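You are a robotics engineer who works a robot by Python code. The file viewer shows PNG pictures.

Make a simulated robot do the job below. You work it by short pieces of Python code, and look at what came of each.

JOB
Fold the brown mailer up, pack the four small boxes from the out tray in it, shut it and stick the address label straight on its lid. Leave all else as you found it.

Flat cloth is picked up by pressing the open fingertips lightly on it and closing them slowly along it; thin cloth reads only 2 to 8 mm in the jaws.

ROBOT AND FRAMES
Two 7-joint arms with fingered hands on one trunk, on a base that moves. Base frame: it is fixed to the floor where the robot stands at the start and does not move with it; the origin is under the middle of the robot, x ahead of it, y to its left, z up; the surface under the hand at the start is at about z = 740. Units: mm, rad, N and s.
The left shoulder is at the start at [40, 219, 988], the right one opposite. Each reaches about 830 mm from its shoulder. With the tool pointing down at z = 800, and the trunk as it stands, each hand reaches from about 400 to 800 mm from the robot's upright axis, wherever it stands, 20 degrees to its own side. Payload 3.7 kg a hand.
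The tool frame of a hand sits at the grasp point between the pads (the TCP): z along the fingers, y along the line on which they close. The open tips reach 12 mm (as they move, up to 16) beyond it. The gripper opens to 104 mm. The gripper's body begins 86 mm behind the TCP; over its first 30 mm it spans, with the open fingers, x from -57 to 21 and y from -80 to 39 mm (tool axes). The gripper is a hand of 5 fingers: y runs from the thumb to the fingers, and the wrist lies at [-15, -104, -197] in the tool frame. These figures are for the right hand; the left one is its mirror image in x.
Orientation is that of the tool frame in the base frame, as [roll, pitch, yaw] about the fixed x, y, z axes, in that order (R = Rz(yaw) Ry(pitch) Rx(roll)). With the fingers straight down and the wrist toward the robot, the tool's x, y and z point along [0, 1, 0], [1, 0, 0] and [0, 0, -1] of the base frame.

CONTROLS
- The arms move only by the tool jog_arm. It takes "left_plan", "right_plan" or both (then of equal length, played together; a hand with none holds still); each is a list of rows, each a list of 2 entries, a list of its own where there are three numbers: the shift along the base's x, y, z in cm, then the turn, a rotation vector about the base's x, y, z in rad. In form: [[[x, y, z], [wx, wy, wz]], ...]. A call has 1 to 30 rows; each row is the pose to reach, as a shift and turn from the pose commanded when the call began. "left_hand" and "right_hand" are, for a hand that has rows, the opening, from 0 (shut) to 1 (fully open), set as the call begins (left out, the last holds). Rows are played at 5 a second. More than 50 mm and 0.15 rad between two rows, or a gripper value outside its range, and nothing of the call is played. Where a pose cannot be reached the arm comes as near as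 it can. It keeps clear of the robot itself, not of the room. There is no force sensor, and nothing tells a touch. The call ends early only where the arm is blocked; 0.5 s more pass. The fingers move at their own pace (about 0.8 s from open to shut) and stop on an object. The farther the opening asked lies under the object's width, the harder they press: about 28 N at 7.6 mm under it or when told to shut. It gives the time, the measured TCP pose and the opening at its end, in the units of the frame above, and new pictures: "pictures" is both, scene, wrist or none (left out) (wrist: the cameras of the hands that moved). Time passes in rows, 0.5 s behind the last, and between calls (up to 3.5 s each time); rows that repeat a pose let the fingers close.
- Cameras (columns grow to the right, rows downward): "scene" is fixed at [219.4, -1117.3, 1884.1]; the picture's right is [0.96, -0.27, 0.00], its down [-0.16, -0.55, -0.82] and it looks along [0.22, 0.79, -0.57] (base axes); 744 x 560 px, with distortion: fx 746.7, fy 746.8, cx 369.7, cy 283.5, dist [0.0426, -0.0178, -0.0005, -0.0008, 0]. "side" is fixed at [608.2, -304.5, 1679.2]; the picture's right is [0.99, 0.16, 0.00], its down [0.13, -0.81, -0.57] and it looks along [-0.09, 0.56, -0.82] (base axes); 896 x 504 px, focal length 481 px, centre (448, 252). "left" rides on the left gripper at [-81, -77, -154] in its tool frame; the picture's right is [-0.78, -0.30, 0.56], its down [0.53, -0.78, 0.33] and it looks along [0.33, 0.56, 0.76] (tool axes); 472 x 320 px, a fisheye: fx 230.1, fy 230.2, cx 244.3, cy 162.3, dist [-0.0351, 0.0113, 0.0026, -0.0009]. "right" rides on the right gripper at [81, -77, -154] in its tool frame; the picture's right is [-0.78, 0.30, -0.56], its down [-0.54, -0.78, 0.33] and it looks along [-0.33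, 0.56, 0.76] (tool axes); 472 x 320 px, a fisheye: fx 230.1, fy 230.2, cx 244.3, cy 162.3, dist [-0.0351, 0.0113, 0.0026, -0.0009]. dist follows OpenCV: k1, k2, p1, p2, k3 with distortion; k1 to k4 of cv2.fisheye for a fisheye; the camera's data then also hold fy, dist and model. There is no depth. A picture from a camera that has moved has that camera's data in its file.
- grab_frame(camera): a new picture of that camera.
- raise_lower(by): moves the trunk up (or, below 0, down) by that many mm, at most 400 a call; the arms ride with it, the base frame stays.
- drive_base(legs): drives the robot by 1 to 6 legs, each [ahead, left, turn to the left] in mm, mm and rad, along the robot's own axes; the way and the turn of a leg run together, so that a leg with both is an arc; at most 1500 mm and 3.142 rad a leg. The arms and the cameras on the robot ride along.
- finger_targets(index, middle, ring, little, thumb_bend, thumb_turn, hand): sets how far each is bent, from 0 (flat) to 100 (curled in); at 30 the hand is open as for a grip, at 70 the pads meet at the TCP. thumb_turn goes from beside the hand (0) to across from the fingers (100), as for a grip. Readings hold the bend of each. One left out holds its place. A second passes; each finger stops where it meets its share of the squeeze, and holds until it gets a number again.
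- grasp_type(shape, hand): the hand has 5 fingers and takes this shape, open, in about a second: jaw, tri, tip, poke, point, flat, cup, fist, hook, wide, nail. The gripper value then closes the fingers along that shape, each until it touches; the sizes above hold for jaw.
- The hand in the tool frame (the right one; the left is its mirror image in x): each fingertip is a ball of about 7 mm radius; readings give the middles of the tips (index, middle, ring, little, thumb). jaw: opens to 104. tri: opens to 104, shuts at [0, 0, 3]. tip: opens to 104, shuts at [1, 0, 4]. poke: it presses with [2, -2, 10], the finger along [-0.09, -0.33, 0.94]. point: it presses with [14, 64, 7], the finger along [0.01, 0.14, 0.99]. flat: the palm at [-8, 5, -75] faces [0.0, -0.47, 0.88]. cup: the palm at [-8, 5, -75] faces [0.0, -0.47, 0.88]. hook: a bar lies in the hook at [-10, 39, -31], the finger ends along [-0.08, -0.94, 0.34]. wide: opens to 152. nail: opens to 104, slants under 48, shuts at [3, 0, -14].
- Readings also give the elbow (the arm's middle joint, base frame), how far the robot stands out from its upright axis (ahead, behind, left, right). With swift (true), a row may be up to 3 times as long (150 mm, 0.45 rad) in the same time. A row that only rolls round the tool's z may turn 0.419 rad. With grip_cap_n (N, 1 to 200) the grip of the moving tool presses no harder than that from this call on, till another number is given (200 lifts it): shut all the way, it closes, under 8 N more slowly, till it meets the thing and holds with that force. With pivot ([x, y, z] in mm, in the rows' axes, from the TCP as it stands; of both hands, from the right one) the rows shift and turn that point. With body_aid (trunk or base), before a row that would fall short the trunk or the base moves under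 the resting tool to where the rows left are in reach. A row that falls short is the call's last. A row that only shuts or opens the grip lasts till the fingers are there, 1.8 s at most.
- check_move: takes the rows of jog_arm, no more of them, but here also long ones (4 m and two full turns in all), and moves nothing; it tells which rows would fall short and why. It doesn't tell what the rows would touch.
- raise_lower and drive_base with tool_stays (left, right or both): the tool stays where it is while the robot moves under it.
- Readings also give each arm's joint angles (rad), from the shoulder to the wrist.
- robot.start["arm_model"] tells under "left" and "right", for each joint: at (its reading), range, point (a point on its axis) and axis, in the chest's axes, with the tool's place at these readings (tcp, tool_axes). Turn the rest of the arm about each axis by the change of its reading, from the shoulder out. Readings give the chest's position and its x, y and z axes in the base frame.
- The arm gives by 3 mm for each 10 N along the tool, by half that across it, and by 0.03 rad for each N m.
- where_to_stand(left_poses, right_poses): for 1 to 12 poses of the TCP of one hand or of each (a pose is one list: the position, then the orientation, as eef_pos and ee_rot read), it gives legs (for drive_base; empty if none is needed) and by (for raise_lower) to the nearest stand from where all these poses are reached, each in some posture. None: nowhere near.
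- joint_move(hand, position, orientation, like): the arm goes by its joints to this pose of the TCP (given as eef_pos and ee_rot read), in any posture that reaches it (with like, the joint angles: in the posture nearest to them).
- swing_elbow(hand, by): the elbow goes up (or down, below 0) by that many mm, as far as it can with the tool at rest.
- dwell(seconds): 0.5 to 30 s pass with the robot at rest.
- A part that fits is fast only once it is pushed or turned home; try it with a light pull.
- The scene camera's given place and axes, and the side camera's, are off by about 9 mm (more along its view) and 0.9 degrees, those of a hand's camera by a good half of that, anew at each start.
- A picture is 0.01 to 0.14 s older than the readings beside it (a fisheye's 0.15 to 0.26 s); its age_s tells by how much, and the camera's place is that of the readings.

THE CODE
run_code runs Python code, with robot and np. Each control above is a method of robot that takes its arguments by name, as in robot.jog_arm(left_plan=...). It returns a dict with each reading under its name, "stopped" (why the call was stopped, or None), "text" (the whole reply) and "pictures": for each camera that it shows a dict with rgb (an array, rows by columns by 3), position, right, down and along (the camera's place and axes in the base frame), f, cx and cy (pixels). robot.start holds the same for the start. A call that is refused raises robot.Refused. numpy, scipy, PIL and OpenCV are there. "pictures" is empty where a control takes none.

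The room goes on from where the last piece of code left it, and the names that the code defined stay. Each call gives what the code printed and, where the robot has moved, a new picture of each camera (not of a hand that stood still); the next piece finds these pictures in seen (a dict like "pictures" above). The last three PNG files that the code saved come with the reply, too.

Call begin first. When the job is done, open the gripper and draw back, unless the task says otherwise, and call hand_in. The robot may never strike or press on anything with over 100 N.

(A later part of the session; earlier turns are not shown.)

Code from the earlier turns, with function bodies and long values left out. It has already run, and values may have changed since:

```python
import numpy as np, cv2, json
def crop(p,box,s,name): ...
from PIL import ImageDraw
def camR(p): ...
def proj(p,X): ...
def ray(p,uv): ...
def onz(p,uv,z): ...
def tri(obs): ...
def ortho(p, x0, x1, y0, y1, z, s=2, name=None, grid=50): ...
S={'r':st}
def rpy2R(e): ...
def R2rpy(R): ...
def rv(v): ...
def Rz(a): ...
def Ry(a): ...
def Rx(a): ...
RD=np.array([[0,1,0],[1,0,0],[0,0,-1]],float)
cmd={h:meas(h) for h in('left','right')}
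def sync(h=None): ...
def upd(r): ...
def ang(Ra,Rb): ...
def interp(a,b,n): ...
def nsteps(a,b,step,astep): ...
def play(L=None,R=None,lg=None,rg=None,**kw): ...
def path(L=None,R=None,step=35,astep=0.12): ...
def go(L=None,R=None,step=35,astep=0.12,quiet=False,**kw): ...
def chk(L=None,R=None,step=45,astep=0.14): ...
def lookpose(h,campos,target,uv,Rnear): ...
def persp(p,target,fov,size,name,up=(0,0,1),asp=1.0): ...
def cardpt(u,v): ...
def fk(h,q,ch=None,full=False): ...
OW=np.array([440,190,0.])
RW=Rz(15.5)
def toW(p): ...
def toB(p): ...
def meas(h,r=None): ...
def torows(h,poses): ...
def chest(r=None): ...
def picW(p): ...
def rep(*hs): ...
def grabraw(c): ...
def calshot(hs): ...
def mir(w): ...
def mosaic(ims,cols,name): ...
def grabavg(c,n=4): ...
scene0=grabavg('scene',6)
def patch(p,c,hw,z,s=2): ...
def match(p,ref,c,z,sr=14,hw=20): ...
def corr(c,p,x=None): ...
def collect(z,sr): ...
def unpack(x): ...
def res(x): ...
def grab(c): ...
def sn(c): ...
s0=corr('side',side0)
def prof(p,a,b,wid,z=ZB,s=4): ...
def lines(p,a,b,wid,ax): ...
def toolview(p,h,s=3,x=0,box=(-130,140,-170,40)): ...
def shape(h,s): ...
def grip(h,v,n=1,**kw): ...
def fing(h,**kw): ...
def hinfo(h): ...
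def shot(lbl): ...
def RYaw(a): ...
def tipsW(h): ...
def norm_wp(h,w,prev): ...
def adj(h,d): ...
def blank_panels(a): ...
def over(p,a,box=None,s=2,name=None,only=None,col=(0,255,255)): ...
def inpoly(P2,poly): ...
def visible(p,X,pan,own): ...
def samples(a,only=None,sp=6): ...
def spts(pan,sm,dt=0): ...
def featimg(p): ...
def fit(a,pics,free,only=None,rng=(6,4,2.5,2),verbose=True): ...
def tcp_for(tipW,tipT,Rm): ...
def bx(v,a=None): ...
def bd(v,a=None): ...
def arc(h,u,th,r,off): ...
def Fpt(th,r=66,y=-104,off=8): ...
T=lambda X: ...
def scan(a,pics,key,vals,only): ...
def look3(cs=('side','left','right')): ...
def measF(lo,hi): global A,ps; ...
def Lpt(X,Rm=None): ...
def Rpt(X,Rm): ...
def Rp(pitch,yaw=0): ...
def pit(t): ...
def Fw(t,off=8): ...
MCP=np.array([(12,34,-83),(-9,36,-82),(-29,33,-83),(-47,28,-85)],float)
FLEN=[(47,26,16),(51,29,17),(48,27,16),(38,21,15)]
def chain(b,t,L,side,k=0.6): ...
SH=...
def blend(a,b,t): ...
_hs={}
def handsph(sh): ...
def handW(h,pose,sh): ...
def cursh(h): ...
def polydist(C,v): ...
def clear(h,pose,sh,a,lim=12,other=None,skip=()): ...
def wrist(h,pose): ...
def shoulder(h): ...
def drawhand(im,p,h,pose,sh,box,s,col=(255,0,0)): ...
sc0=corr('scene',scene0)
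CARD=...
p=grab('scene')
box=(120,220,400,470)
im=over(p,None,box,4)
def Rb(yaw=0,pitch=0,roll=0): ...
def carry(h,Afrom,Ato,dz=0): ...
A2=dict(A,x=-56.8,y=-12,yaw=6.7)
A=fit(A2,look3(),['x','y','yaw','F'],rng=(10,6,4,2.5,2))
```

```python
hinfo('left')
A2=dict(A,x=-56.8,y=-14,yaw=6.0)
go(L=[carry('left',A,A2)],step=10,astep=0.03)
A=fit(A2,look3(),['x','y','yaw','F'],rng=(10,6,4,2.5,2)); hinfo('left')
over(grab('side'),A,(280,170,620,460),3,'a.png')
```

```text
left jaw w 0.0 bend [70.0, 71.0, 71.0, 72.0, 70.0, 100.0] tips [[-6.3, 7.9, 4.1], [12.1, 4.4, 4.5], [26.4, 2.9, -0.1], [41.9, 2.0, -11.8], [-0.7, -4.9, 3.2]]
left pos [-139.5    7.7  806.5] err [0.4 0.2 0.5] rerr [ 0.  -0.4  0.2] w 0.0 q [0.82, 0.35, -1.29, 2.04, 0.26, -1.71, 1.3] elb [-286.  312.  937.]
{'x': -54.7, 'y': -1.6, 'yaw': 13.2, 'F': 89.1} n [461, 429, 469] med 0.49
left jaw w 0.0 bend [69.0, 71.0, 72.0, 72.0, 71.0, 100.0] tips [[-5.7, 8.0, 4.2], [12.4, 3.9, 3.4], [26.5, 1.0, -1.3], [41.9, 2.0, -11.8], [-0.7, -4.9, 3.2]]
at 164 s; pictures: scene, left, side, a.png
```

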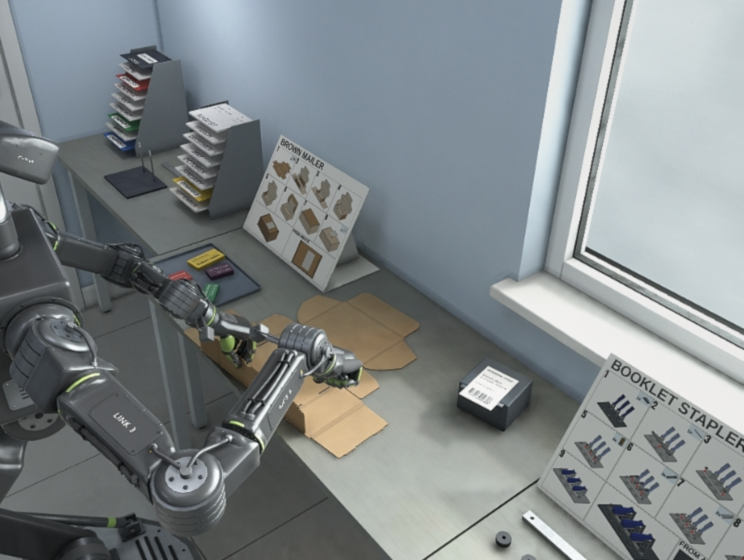

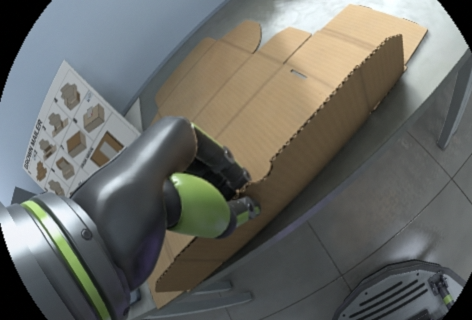

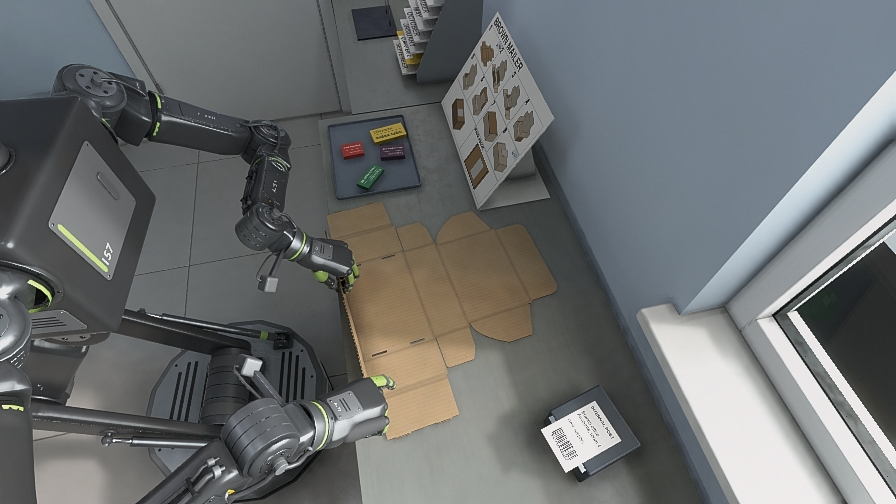

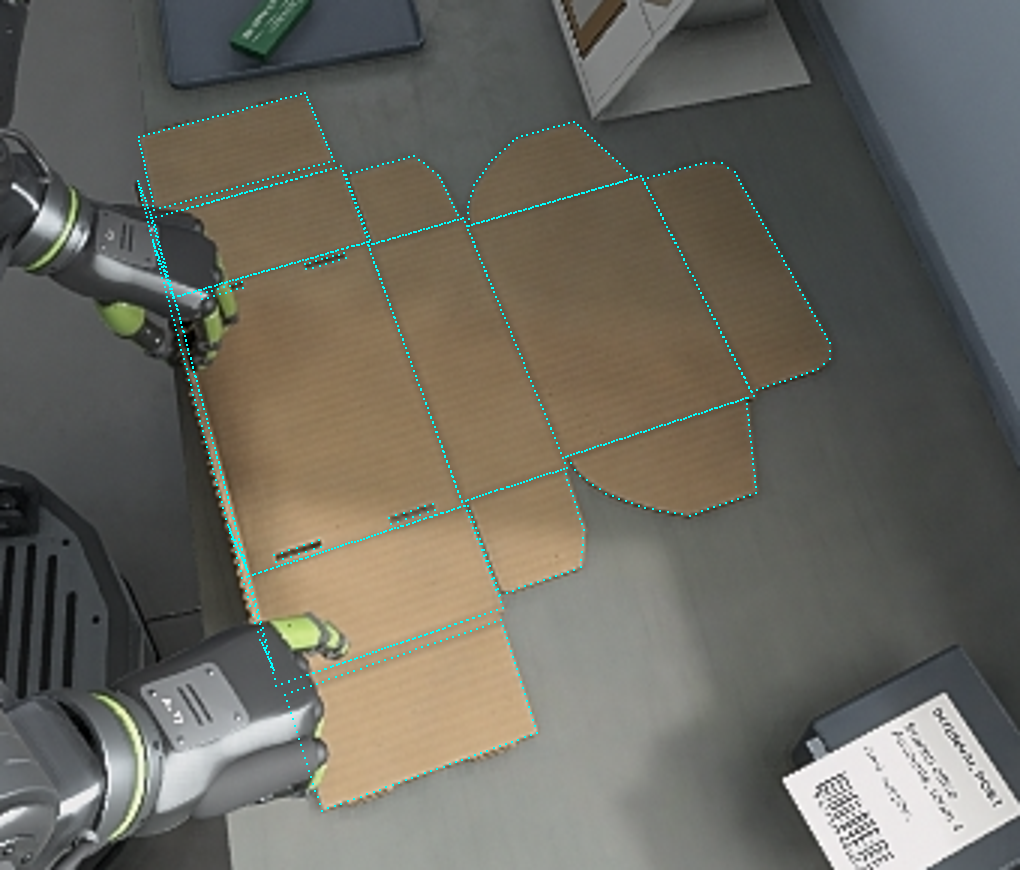

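```python
grip('left',0.4,3); go(L=[cmd['left'][0]+[0,0,90],((-120,230,980),RYaw(-10))],R=[None,((-100,-280,1000),RYaw(20))])
A=fit(A,look3(),['x','y','yaw','F'])
def reframe(o,deg):
    global OW,RW,CARD,A,s0,sc0
    o=np.array([o[0],o[1],0.]); Rd=Rz(deg); f=lambda p:(np.array(p)-o)@Rd
    for h in cmd: cmd[h]=(f(cmd[h][0]),Rd.T@cmd[h][1])
    CARD=f(CARD); c=f([A['x'],A['y'],0]); A=dict(A,x=c[0],y=c[1],yaw=A['yaw']-deg)
    for p in(s0,sc0):
        p['position']=f(p['position'])
        for k in('right','down','along'): p[k]=p[k]@Rd
    OW=toB(o); RW=RW@Rd
reframe((-56.8,-6),6.6); print(A); rep()
def robpose():
    r=S['r']['robot x, y, heading']; return toW([r[0],r[1],0])[:2],np.degrees(r[2])-np.degrees(np.arctan2(RW[1,0],RW[0,0]))
def drive_to(xy,hd,**kw):
    p,h0=robpose(); d=Rz(-h0)@np.r_[np.array(xy[:2])-p,0]; legs=[]
    if np.linalg.norm(d)>2: legs.append([float(d[0]),float(d[1]),0])
    if abs(hd-h0)>0.3: legs.append([0,0,float(np.radians(hd-h0))])
    upd(robot.drive_base(legs=legs,**kw)); sync(); print('robot',robpose(),'chest',chest()[0])
print(robpose())
drive_to(bx((-400,-20,0)),A['yaw'])
upd(robot.raise_lower(by=-60)); sync(); rep()
ortho(s0,-200,500,-600,700,740,1.1,'a.png')
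```

```text
left pos [-120.8  230.8  978.9] err [-0.8  0.8 -1.1] rerr [-0.1 -0.1  0.5] w 42.2 q [0.96, 1.07, -0.73, 2.28, 1.04, -1.54, 0.81] elb [-371.  490. 1062.]
right pos [-100.2 -278.3  999.5] err [-0.2  1.7 -0.5] rerr [ 0.2 -0.1  0.3] w 0.0 q [1.09, 1.26, -0.82, 2.11, 1.32, -1.3, 0.44] elb [-402. -515. 1104.]
{'x': -55.8, 'y': -4.7, 'yaw': 12.1, 'F': 87.9} n [568, 591, 626] med 0.46
{'x': np.float64(1.1498961191881578), 'y': np.float64(1.1718515129343545), 'yaw': np.float64(5.453786322161568), 'F': np.float64(87.89397936414835)}
left pos [-36.4 242.6 978.9] err [-0.7  0.9 -1.1] rerr [-0.1 -0.1  0.5] w 42.2 q [0.96, 1.07, -0.73, 2.28, 1.04, -1.54, 0.81] elb [-255.  529. 1062.]
right pos [ -74.4 -265.5  999.5] err [-0.   1.7 -0.5] rerr [ 0.1 -0.1  0.3] w 0.0 q [1.09, 1.26, -0.82, 2.11, 1.32, -1.3, 0.44] elb [-401. -466. 1104.]
(array([-485.4,   60.5]), np.float64(-6.4009564134154395))
robot (array([-398.9,  -56.6]), np.float64(5.573861504818762)) chest [-398.   -53.4 1143.4]
left pos [  6.4 215.4 918.6] err [0. 0. 0.] rerr [0. 0. 0.] w 42.2 q [0.97, 1.07, -0.73, 2.28, 1.05, -1.54, 0.81] elb [-265.  455. 1004.]
right pos [  74.5 -290.4  940.4] err [0. 0. 0.] rerr [0. 0. 0.] w 0.0 q [1.1, 1.26, -0.83, 2.1, 1.32, -1.3, 0.44] elb [-206. -555. 1045.]
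at 173 s; pictures: scene, right, left, side, a.png
```

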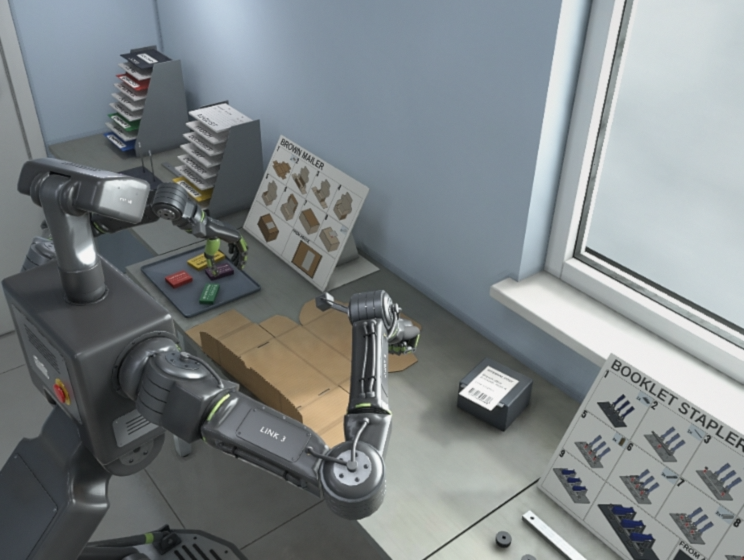

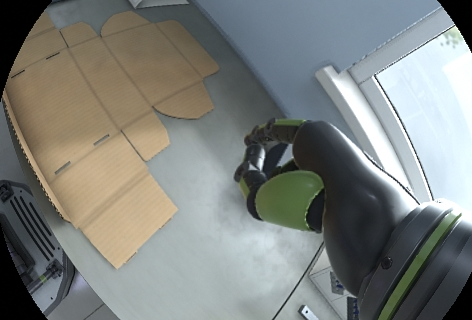

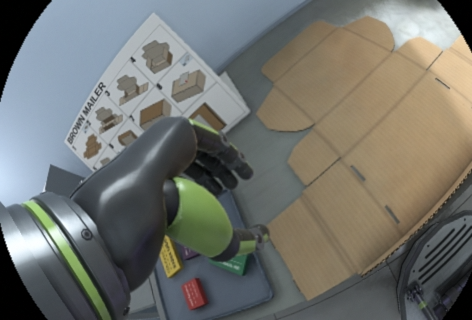

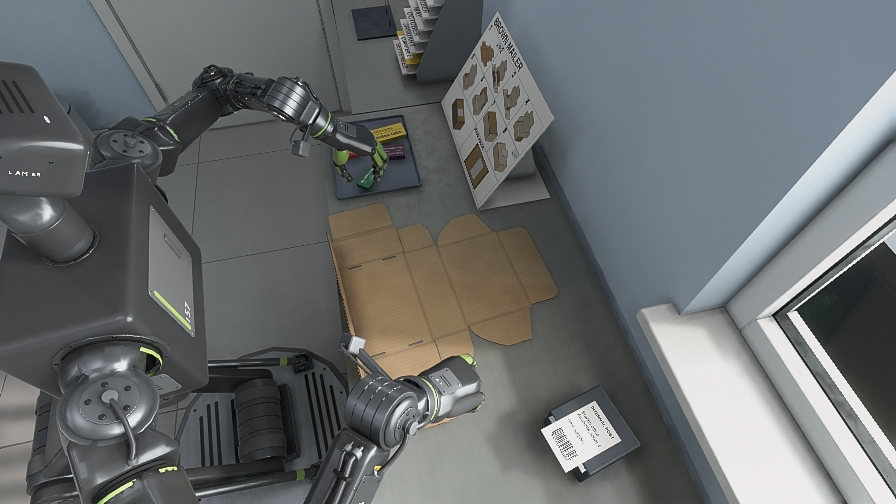

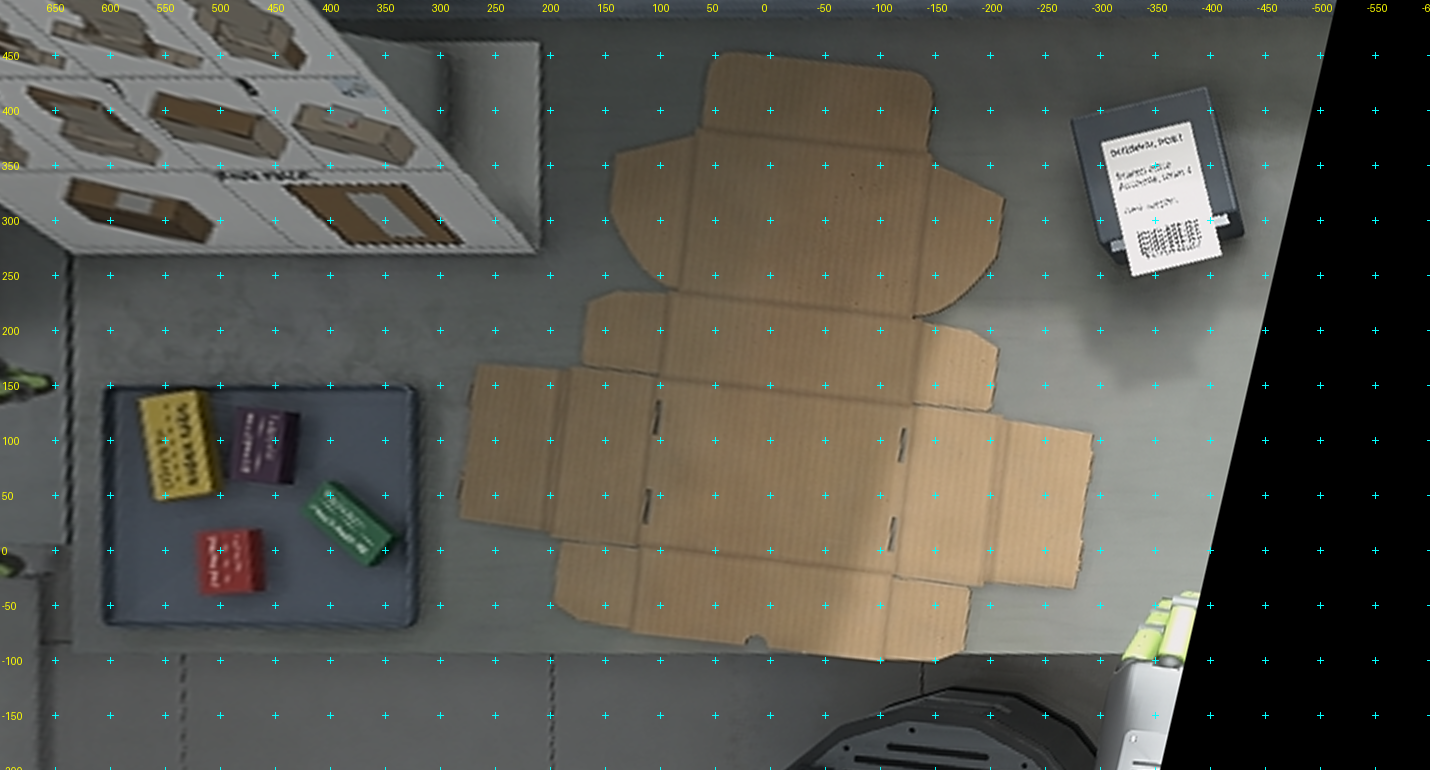

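```python
PTR=np.array([14,63,1.]); PT=np.array([-14.3,62.8,0.8])
def liftstate(th):
    c=bx((76.7,0,0))+bd(Ry(th)@np.array([-76.7,0,0])); return dict(A,x=c[0],y=c[1],z=c[2]+1,pitch=th,B=th)
def Lpinch(th): return (bx(np.array([76.7,0,0])+Ry(th)@np.array([-153.4-1.5,28,68])),Rb(0,np.interp(th,[0,70],[-12,42])))
for yaw,pitch in[(75,-10),(85,-10),(95,-10),(85,-20)]:
    hold=Rpt(bx((76.7+32,-8,8)),Rb(yaw,pitch)); print(yaw,pitch,'reach',np.linalg.norm(wrist('right',hold)-shoulder('right')))
    for th in(0,40,60,70): print('  ',th,clear('right',hold,'point',liftstate(th),25,(Lpinch(th),'tip0'),skip=('idx3','idx2')))
for th in(0,40,70): print(th,clear('left',Lpinch(th),'tip0',liftstate(th),15),np.linalg.norm(wrist('left',Lpinch(th))-shoulder('left')))
r=chk(L=[Lpinch(t) for t in(0,20,40,55,70)]); r=chk(R=[Rpt(bx((76.7+32,-8,60)),Rb(85,-10)),Rpt(bx((76.7+32,-8,8)),Rb(85,-10))])
```

```text
75 -10 reach 480.4494068318919
   0 ['base-th2 22', 'B-th2 19', 'table-th2 21']
   40 ['base-th2 22', 'F-cam 19', 'B-th2 19', 'FER-cam -19', 'table-th2 21']
   60 ['base-cam 16', 'F-cam 19', 'B-th2 19', 'FER-cam -13', 'SR-cam -12', 'PR-cam 22', 'table-th2 21']
   70 ['base-th2 14', 'F-flange 19', 'B-th2 19', 'FER-wrist -28', 'SR-stalk -5', 'PR-wrist 19', 'IR-wrist 19', 'table-th2 21']
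85 -10 reach 513.2933502864742
   0 ['B-th2 19', 'table-th2 21']
   40 ['B-th2 19', 'FER-cam 1', 'table-th2 21']
   60 ['B-th2 19', 'FER-cam -18', 'SR-cam 6', 'PR-cam 13', 'IR-cam 18', 'table-th2 21']
   70 ['base-th2 23', 'B-th2 19', 'FER-cam -17', 'SR-cam -20', 'PR-cam 1', 'IR-cam 8', 'table-th2 21']
95 -10 reach 546.3993141926368
   0 ['B-th2 19', 'table-th2 21']
   40 ['B-th2 19', 'table-th2 21']
   60 ['B-th2 19', 'FER-cam -6', 'table-th2 21']
   70 ['B-th2 19', 'FER-cam -13', 'SR-cam 8', 'PR-cam 9', 'IR-cam 11', 'table-th2 21']
85 -20 reach 523.7864159601265
   0 ['base-th2 21', 'B-th2 8', 'lid-ring1 21', 'BER-th1 24', 'table-th2 11']
   40 ['base-th2 21', 'B-th2 8', 'lid-ring1 21', 'FER-cam 19', 'BER-th1 24', 'table-th2 11']
   60 ['base-th2 20', 'B-th2 8', 'lid-ring1 21', 'FER-cam 7', 'BER-th1 24', 'SR-cam -11', 'PR-cam -12', 'IR-cam -10', 'table-th2 11']
   70 ['base-th2 19', 'B-th2 8', 'lid-ring1 21', 'FER-cam 12', 'BER-th1 24', 'SR-cam -10', 'PR-stalk -9', 'IR-cam -5', 'table-th2 11']
0 ['F-th3 -3'] 238.27710564086212
40 ['F-th3 -4'] 369.83585072588164
70 ['F-th3 -5'] 533.7204437241365
left hand would fall short: row 1 (row 1: joint 4 at its end (1 is at the shoulder); short by 130.0 mm and 0.14 rad; another posture of the arm reaches the last pose; with body_aid the robot looks for a place from which the rows are in reach)
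left fingertips at the last pose, as now bent (base frame): [[471.0, 240.0, 888.0], [463.0, 255.0, 888.0], [458.0, 271.0, 891.0], [459.0, 289.0, 899.0], [431.0, 226.0, 927.0]]
every row is in reach
right fingertips at the last pose, as now bent (base frame): [[487.0, 213.0, 750.0], [539.0, 150.0, 795.0], [555.0, 152.0, 799.0], [566.0, 156.0, 803.0], [497.0, 178.0, 771.0]]
at 173 s; pictures: scene, side
```

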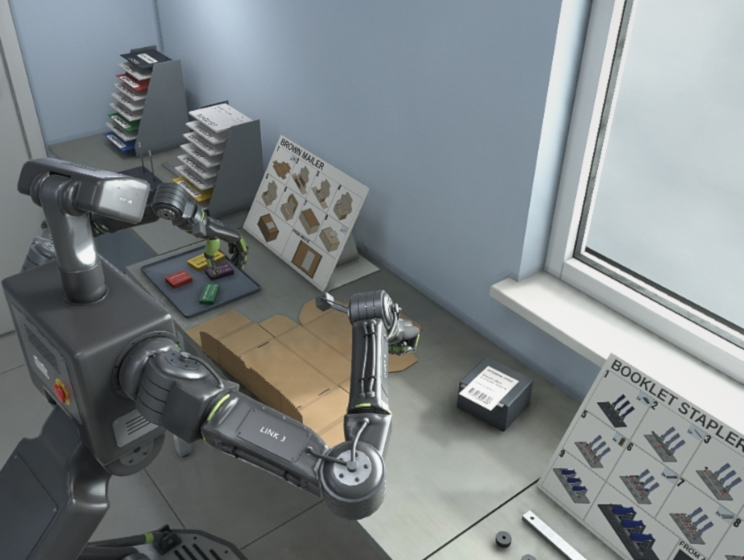

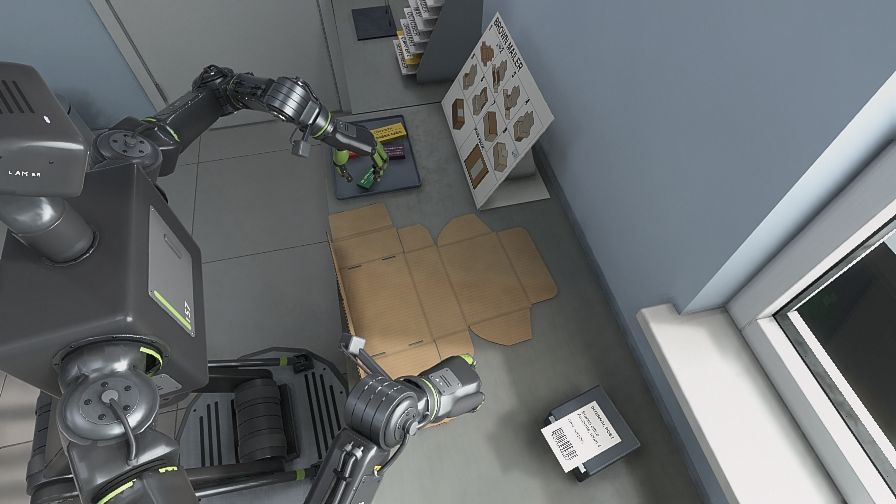

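```python
def minclear(h,pose,sh,a,other=None,skip=(),skipp=()):
    C,R_,N=handW(h,pose,sh); m=~np.isin(N,skip); C,R_,N=C[m],R_[m],N[m]; pan=blank_panels(dict(a,z=a.get('z',742)-1)); best=((C[:,2]-R_-740).min(),'table')
    for k,v in pan.items():
        if k.startswith('slot') or k in skipp: continue
        d=polydist(C,v)-R_-1.2; i=d.argmin()
        if d[i]<best[0]: best=(d[i],k+'-'+N[i])
    return best
out=[]
for y in(-10,-35,-60):
  for yaw in(85,95,105):
    for pitch in(-15,-5,5):
      for tilt in(0,12):
        hold=Rpt(bx((76.7+32,y,8)),Rz(A['yaw'])@Ry(tilt)@Rz(yaw)@Ry(pitch)@RD)
        c=min(minclear('right',hold,'point',liftstate(th),skip=('idx3','idx2')) for th in(30,40,50,58,66))
        out.append((round(c[0]),c[1],y,yaw,pitch,tilt,round(np.linalg.norm(wrist('right',hold)-shoulder('right')))))
for o in sorted(out,reverse=True)[:22]: print(o)
```

```text
(28, 'FER-cam', -60, 105, 5, 12, 600)
(24, 'B-th2', -60, 105, -5, 0, 569)
(21, 'B-th2', -35, 105, -5, 12, 610)
(21, 'B-th2', -60, 105, -5, 12, 609)
(20, 'FER-cam', -10, 105, -5, 12, 612)
(19, 'FER-cam', -60, 95, -5, 12, 579)
(17, 'FER-cam', -35, 105, 5, 12, 602)
(14, 'IR-cam', -60, 85, -15, 12, 549)
(14, 'FER-cam', -10, 105, 5, 12, 605)
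(14, 'FER-cam', -60, 95, -5, 0, 539)
(14, 'BER-th2', -60, 105, -15, 0, 586)
(14, 'B-th2', -10, 105, -15, 0, 587)
(14, 'B-th2', -35, 105, -15, 0, 586)
(13, 'BER-th2', -60, 95, -15, 12, 586)
(13, 'B-th2', -35, 95, -15, 12, 585)
(12, 'IR-cam', -35, 95, -15, 0, 552)
(12, 'IR-cam', -60, 95, -15, 0, 553)
(12, 'FER-cam', -10, 95, -15, 12, 585)
(10, 'BER-th2', -60, 105, -15, 12, 620)
(10, 'B-th2', -10, 105, -15, 12, 621)
(10, 'B-th2', -35, 105, -15, 12, 620)
(9, 'FER-cam', -60, 95, 5, 12, 575)
at 173 s; pictures: none, as the robot has not moved
```

```python
def Lpinch(th): return (bx(np.array([76.7,0,0])+Ry(th)@np.array([-153.4-2.2,-38,68])),Rb(0,np.interp(th,[0,70],[-3,45])))
hold=Rpt(bx((76.7+32,-58,8)),Rb(103,-5))
for th in(0,40,60,68): print(th,clear('right',hold,'point',liftstate(th),25,(Lpinch(th),'tip0'),skip=('idx3','idx2')),np.linalg.norm(wrist('left',Lpinch(th))-shoulder('left')))
shape('left','tip')
go(L=[(Lpinch(0)[0]+[10,0,70],Lpinch(0)[1])],R=[(hold[0]+[0,0,60],hold[1])],lg=0.4)
r=chk(L=[Lpinch(t) for t in(0,20,40,55,68)])
A=fit(A,look3(),['x','y','yaw','F'])
```

```text
0 ['B-th2 24', 'BER-th2 24'] 295.36046536226996
40 ['B-th2 24', 'BER-th2 24'] 420.3970311015815
60 ['B-th2 24', 'BER-th2 24'] 517.0529967575262
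68 ['B-th2 24', 'FER-cam 20', 'BER-th2 24'] 556.8986283467042
left pos [-61.9 -42.8 878.2] err [ 1.9  1.4 -0.8] rerr [ 0.  -0.  -0.3] w 41.1 q [1.51, 0.17, -1.57, 2.3, 0.88, -1.94, 1.98] elb [ -70.  234. 1062.]
right pos [ 149.5 -103.7  804.4] err [ 1.5 -2.3 -0.1] rerr [-0.1 -0.2  0.1] w 0.0 q [1.14, 0.43, -1.0, 1.06, 1.75, -1.48, -1.3] elb [ -54. -358.  970.]
every row is in reach
left fingertips at the last pose, as now bent (base frame): [[493.0, 184.0, 889.0], [499.0, 198.0, 948.0], [495.0, 213.0, 956.0], [493.0, 226.0, 961.0], [457.0, 165.0, 929.0]]
{'x': 0.3, 'y': 2.0, 'yaw': 5.3, 'F': 88.6} n [422, 462, 374] med 0.53
at 178 s; pictures: scene, right, left, side
```

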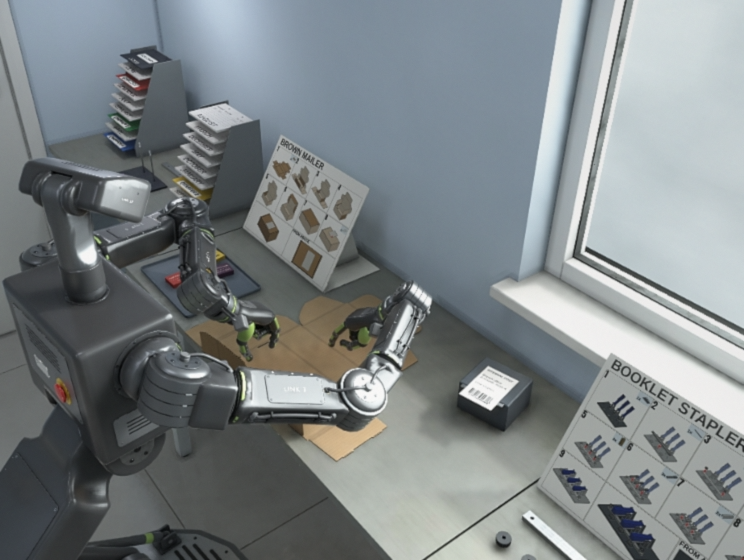

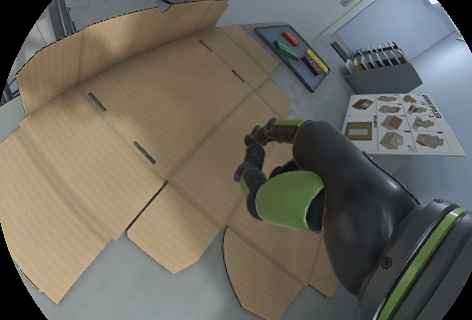

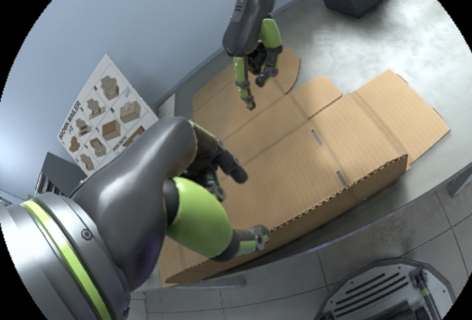

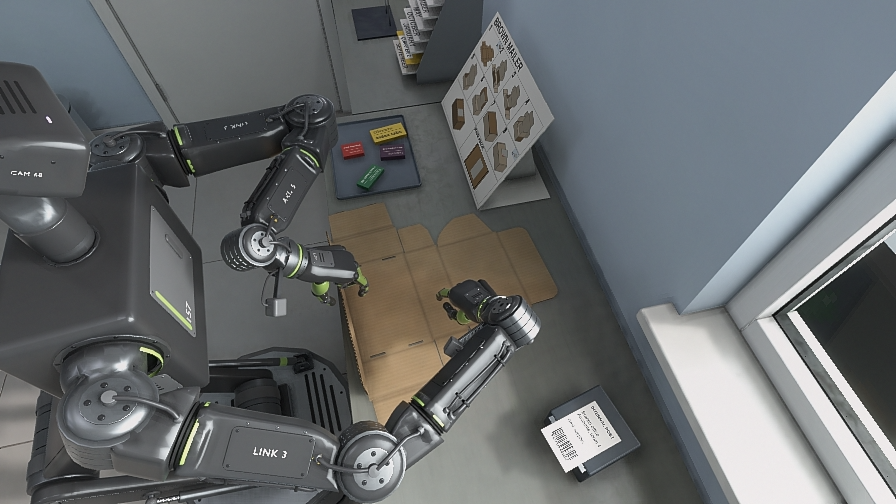

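```python
adj('left',(1.2,0.8,-0.5)); adj('right',(1,-1.5,0))
upd(robot.swing_elbow(hand='right',by=90)); rep('right')
hold=Rpt(bx((76.7+32,-58,1.0)),Rb(103,-5))
go(L=[Lpinch(0)],R=[(hold[0]+[0,0,15],hold[1])],step=15)
grip('left',0.0,2); hinfo('left')
go(R=[hold],step=8); hinfo('right'); print(tipsW('right')[0])
A=fit(A,look3(),['x','y','yaw','F'])
```

```text
right pos [ 149.8 -103.6  804.6] err [ 0.7 -0.7  0.1] rerr [-0.1 -0.3 -0. ] w 0.0 q [1.48, 0.5, -1.73, 1.06, 2.35, -1.18, -1.46] elb [ -40. -372. 1055.]
left pos [-74.9 -41.5 810.6] err [-0.1  1.6  1.6] rerr [ 0.  -0.  -0.1] w 41.1 q [1.5, 0.13, -1.84, 2.29, 0.75, -1.81, 2.15] elb [ -68.  222. 1057.]
right pos [145.9 -99.  752.6] err [-1.   2.   0.1] rerr [-0.1 -0.2  0.3] w 0.0 q [1.39, 0.46, -1.73, 1.0, 2.33, -1.14, -1.53] elb [ -40. -366. 1028.]
left tip w 0.1 bend [71.0, 95.0, 97.0, 98.0, 68.0, 100.0] tips [[-1.5, 1.9, 3.7], [9.3, -4.2, -48.7], [24.9, -6.5, -58.1], [35.7, -8.0, -64.5], [0.1, -9.1, 2.4]]
right pos [ 145.1 -100.5  739.9] err [-1.8  0.5  2.4] rerr [0.5 0.  0.1] w 0.0 q [1.36, 0.45, -1.72, 0.97, 2.33, -1.14, -1.56] elb [ -41. -362. 1017.]
right point w 0.0 bend [28.0, 100.0, 100.0, 100.0, 99.0, 87.0] tips [[15.1, 64.7, -0.6], [-10.7, -7.0, -57.5], [-24.6, -9.4, -63.1], [-37.3, -9.7, -68.4], [17.8, 30.9, -27.1]]
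[110.4 -44.2 746.6]
{'x': -2.2, 'y': 1.4, 'yaw': 5.2, 'F': 87.4} n [506, 386, 349] med 0.53
at 183 s; pictures: scene, right, left, side
```

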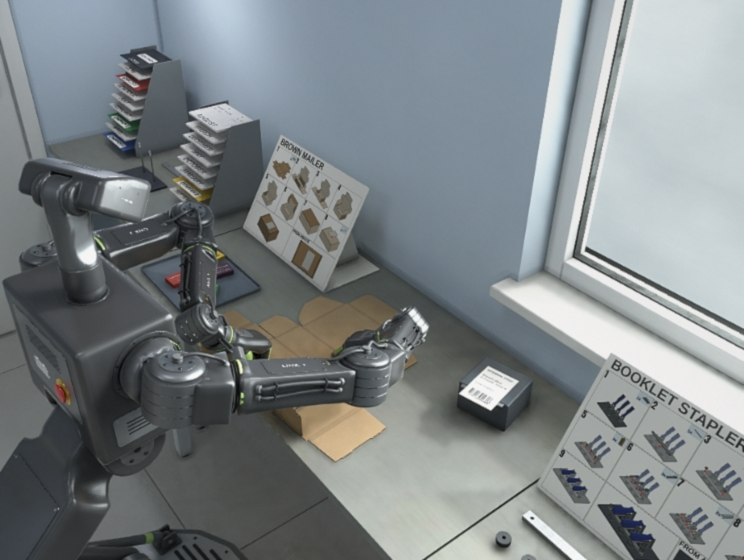

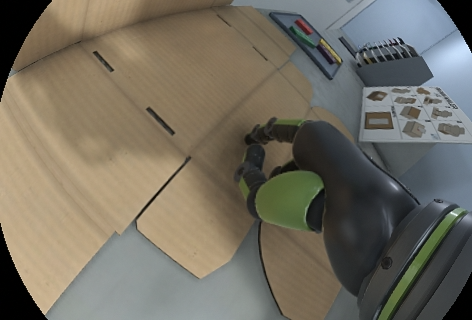

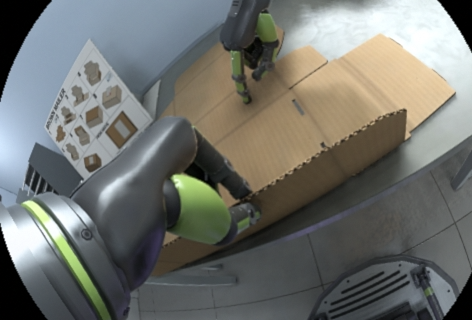

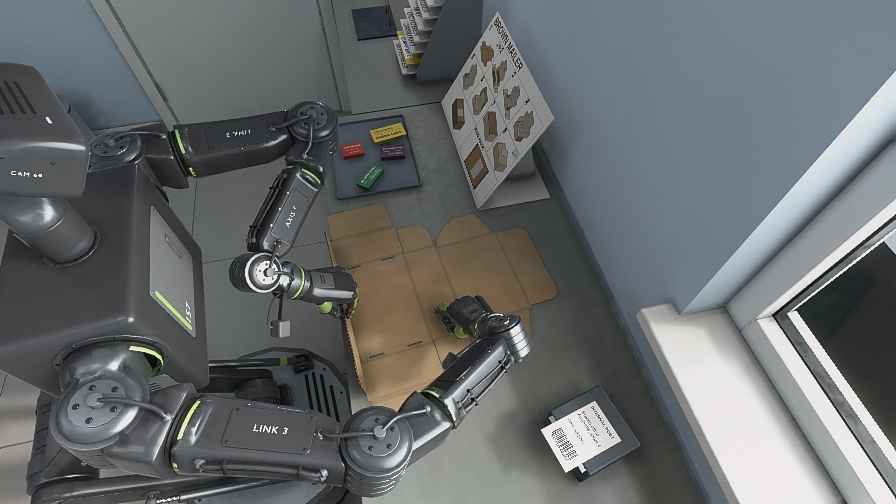

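```python
go(R=[cmd['right'][0]-[0,0,2.5]],quiet=True)
p00=cmd['left'][0].copy(); loc=Rz(-A['yaw'])@(p00-bx((76.7,0,0))); print(loc)
def Lpinch(th): return (bx(np.array([76.7,0,0])+Ry(th)@loc),Rb(0,np.interp(th,[0,70],[-3,45])))
go(L=[Lpinch(t) for t in np.arange(3,36,4)],step=15); rep('right'); hinfo('left')
ps=look3(); B1=fit(liftstate(35),ps,['x','y','z','yaw','pitch','B','F','lid'])
over(ps[0],B1,(280,170,620,460),3,'a.png'); over(ps[2],B1,None,2.5,'b.png')
```

```text
[-153.   -37.7   68. ]
left pos [ -9.  -35.5 885.9] err [-0.6  1.6  1.4] rerr [0.2 0.  0.1] w 0.1 q [1.57, 0.28, -1.52, 1.88, 1.31, -1.62, 1.58] elb [ -76.  267. 1092.]
right pos [145.  -98.  741.1] err [-1.8  3.   6.1] rerr [1.4 0.4 0.1] w 0.0 q [1.33, 0.44, -1.71, 0.93, 2.34, -1.14, -1.59] elb [ -41. -355. 1021.]
left tip w 0.1 bend [70.0, 100.0, 100.0, 100.0, 68.0, 100.0] tips [[-1.4, 2.1, 4.6], [9.1, -2.0, -58.7], [24.6, -3.8, -66.0], [36.8, -4.9, -70.8], [0.0, -8.1, 2.2]]
{'x': 12.6, 'y': 2.1, 'z': 786.1, 'yaw': 5.1, 'pitch': 33.7, 'B': 33.1, 'F': 88.3, 'lid': -0.0} n [516, 399, 223] med 0.39
at 186 s; pictures: scene, left, side, a.png, b.png
```

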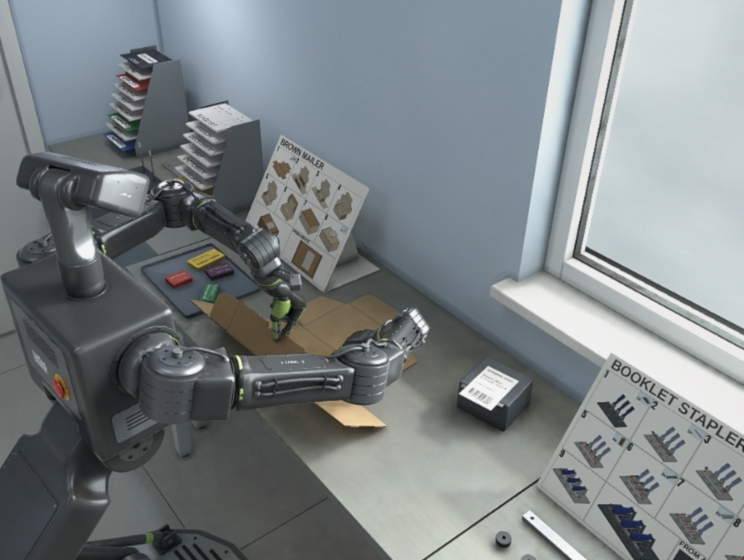

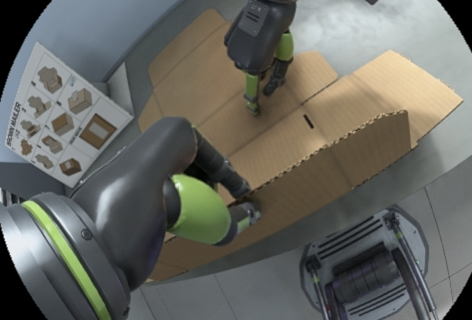

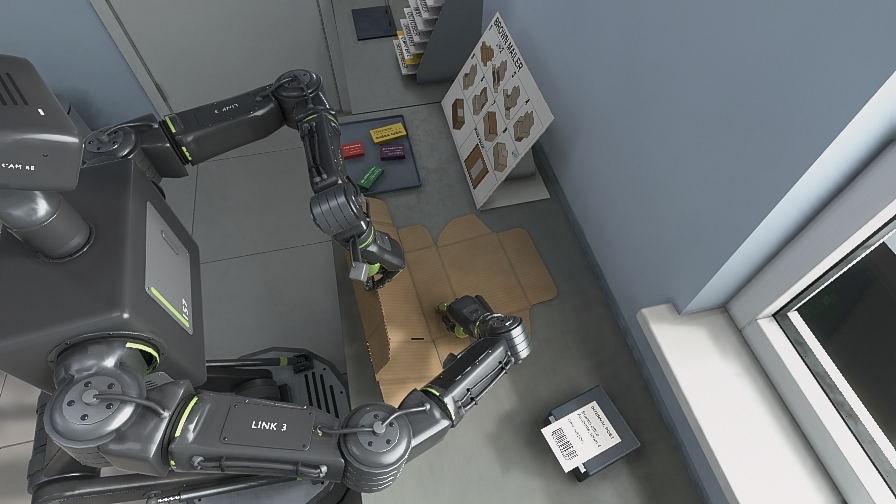

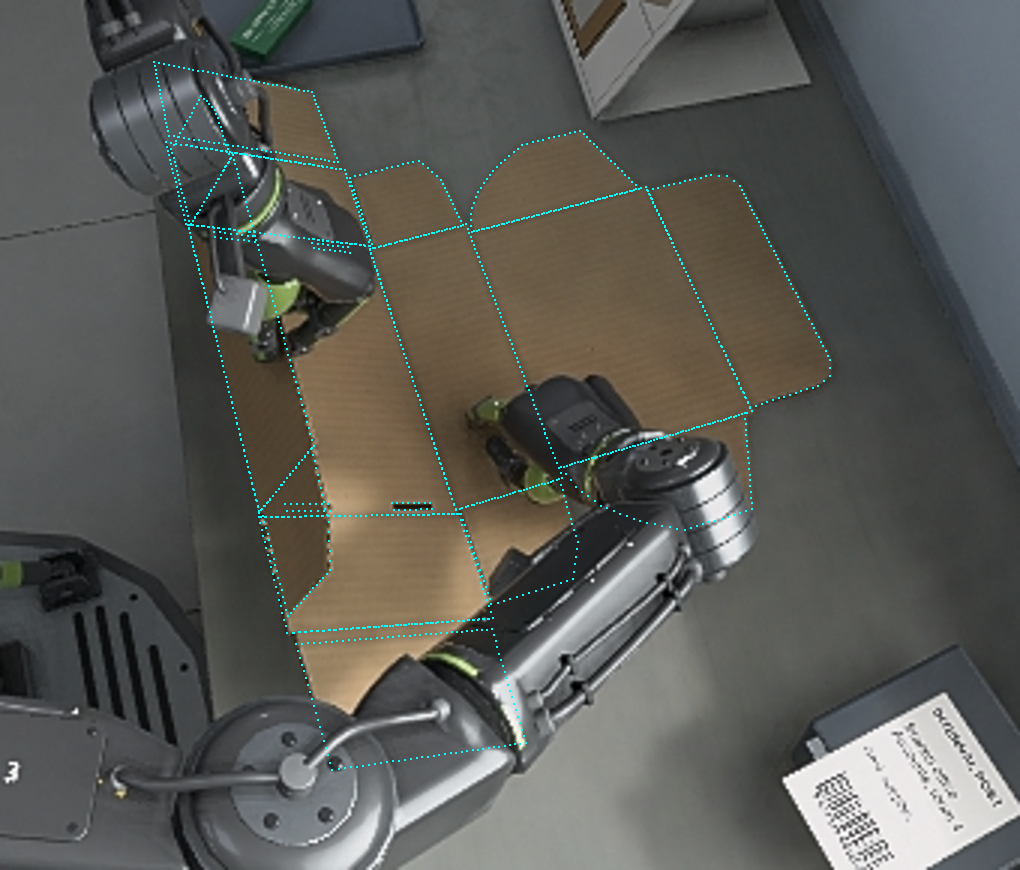

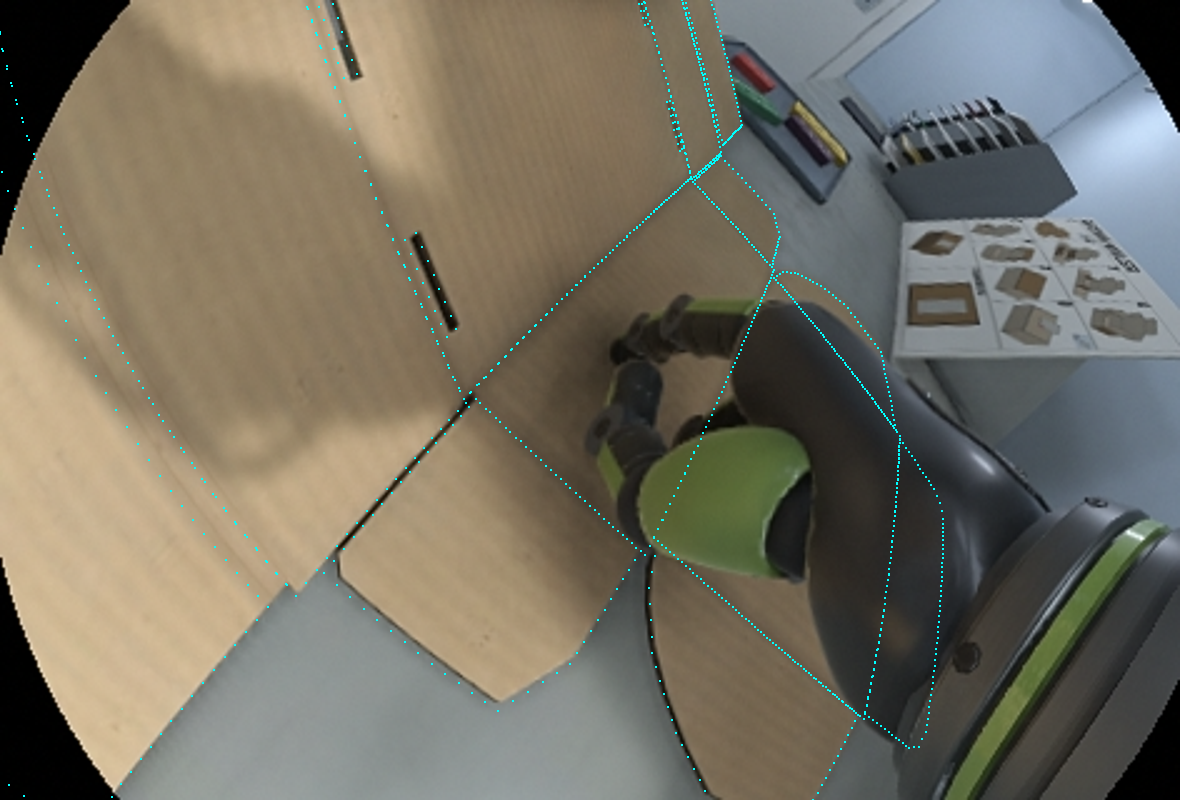

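```python
go(L=[Lpinch(t) for t in np.arange(39,60,4)],step=15); rep('right')
go(L=[Lpinch(t) for t in (63,67,71)],step=15); rep('right'); hinfo('left')
ps=look3(); B1=fit(liftstate(70),ps,['x','y','z','yaw','pitch','B','F','lid'])
over(ps[0],B1,(280,170,620,460),3,'a.png'); over(ps[1],B1,None,2.5,'b.png')
```

```text
left pos [ 55.3 -29.1 907.4] err [-1.8  2.   0.2] rerr [-0.1  0.6 -0.2] w 0.1 q [1.57, 0.17, -1.44, 1.32, 1.55, -1.7, 1.14] elb [ -70.  234. 1091.]
right pos [145.  -97.9 740.8] err [-1.9  3.1  5.8] rerr [1.2 0.4 0.3] w 96.0 q [1.33, 0.44, -1.71, 0.93, 2.34, -1.14, -1.59] elb [ -41. -355. 1021.]
left pos [ 90.1 -26.3 909.2] err [-1.9  1.6  1.4] rerr [ 0.   0.4 -0.1] w 0.1 q [1.56, 0.03, -1.43, 0.93, 1.6, -1.77, 0.9] elb [ -64.  188. 1093.]
right pos [145.3 -97.6 741. ] err [-1.6  3.4  6. ] rerr [1.3 0.3 0. ] w 96.0 q [1.33, 0.44, -1.71, 0.93, 2.34, -1.14, -1.59] elb [ -41. -355. 1021.]
left tip w 0.1 bend [70.0, 100.0, 100.0, 100.0, 68.0, 100.0] tips [[-1.4, 2.1, 4.6], [9.1, -2.0, -58.7], [24.6, -3.8, -66.0], [36.8, -4.9, -70.8], [0.0, -8.1, 2.2]]
{'x': 50.0, 'y': 6.8, 'z': 811.8, 'yaw': 5.0, 'pitch': 69.7, 'B': 72.0, 'F': 88.5, 'lid': -2.2} n [442, 356, 344] med 0.49
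at 189 s; pictures: scene, right, left, side, a.png, b.png
```

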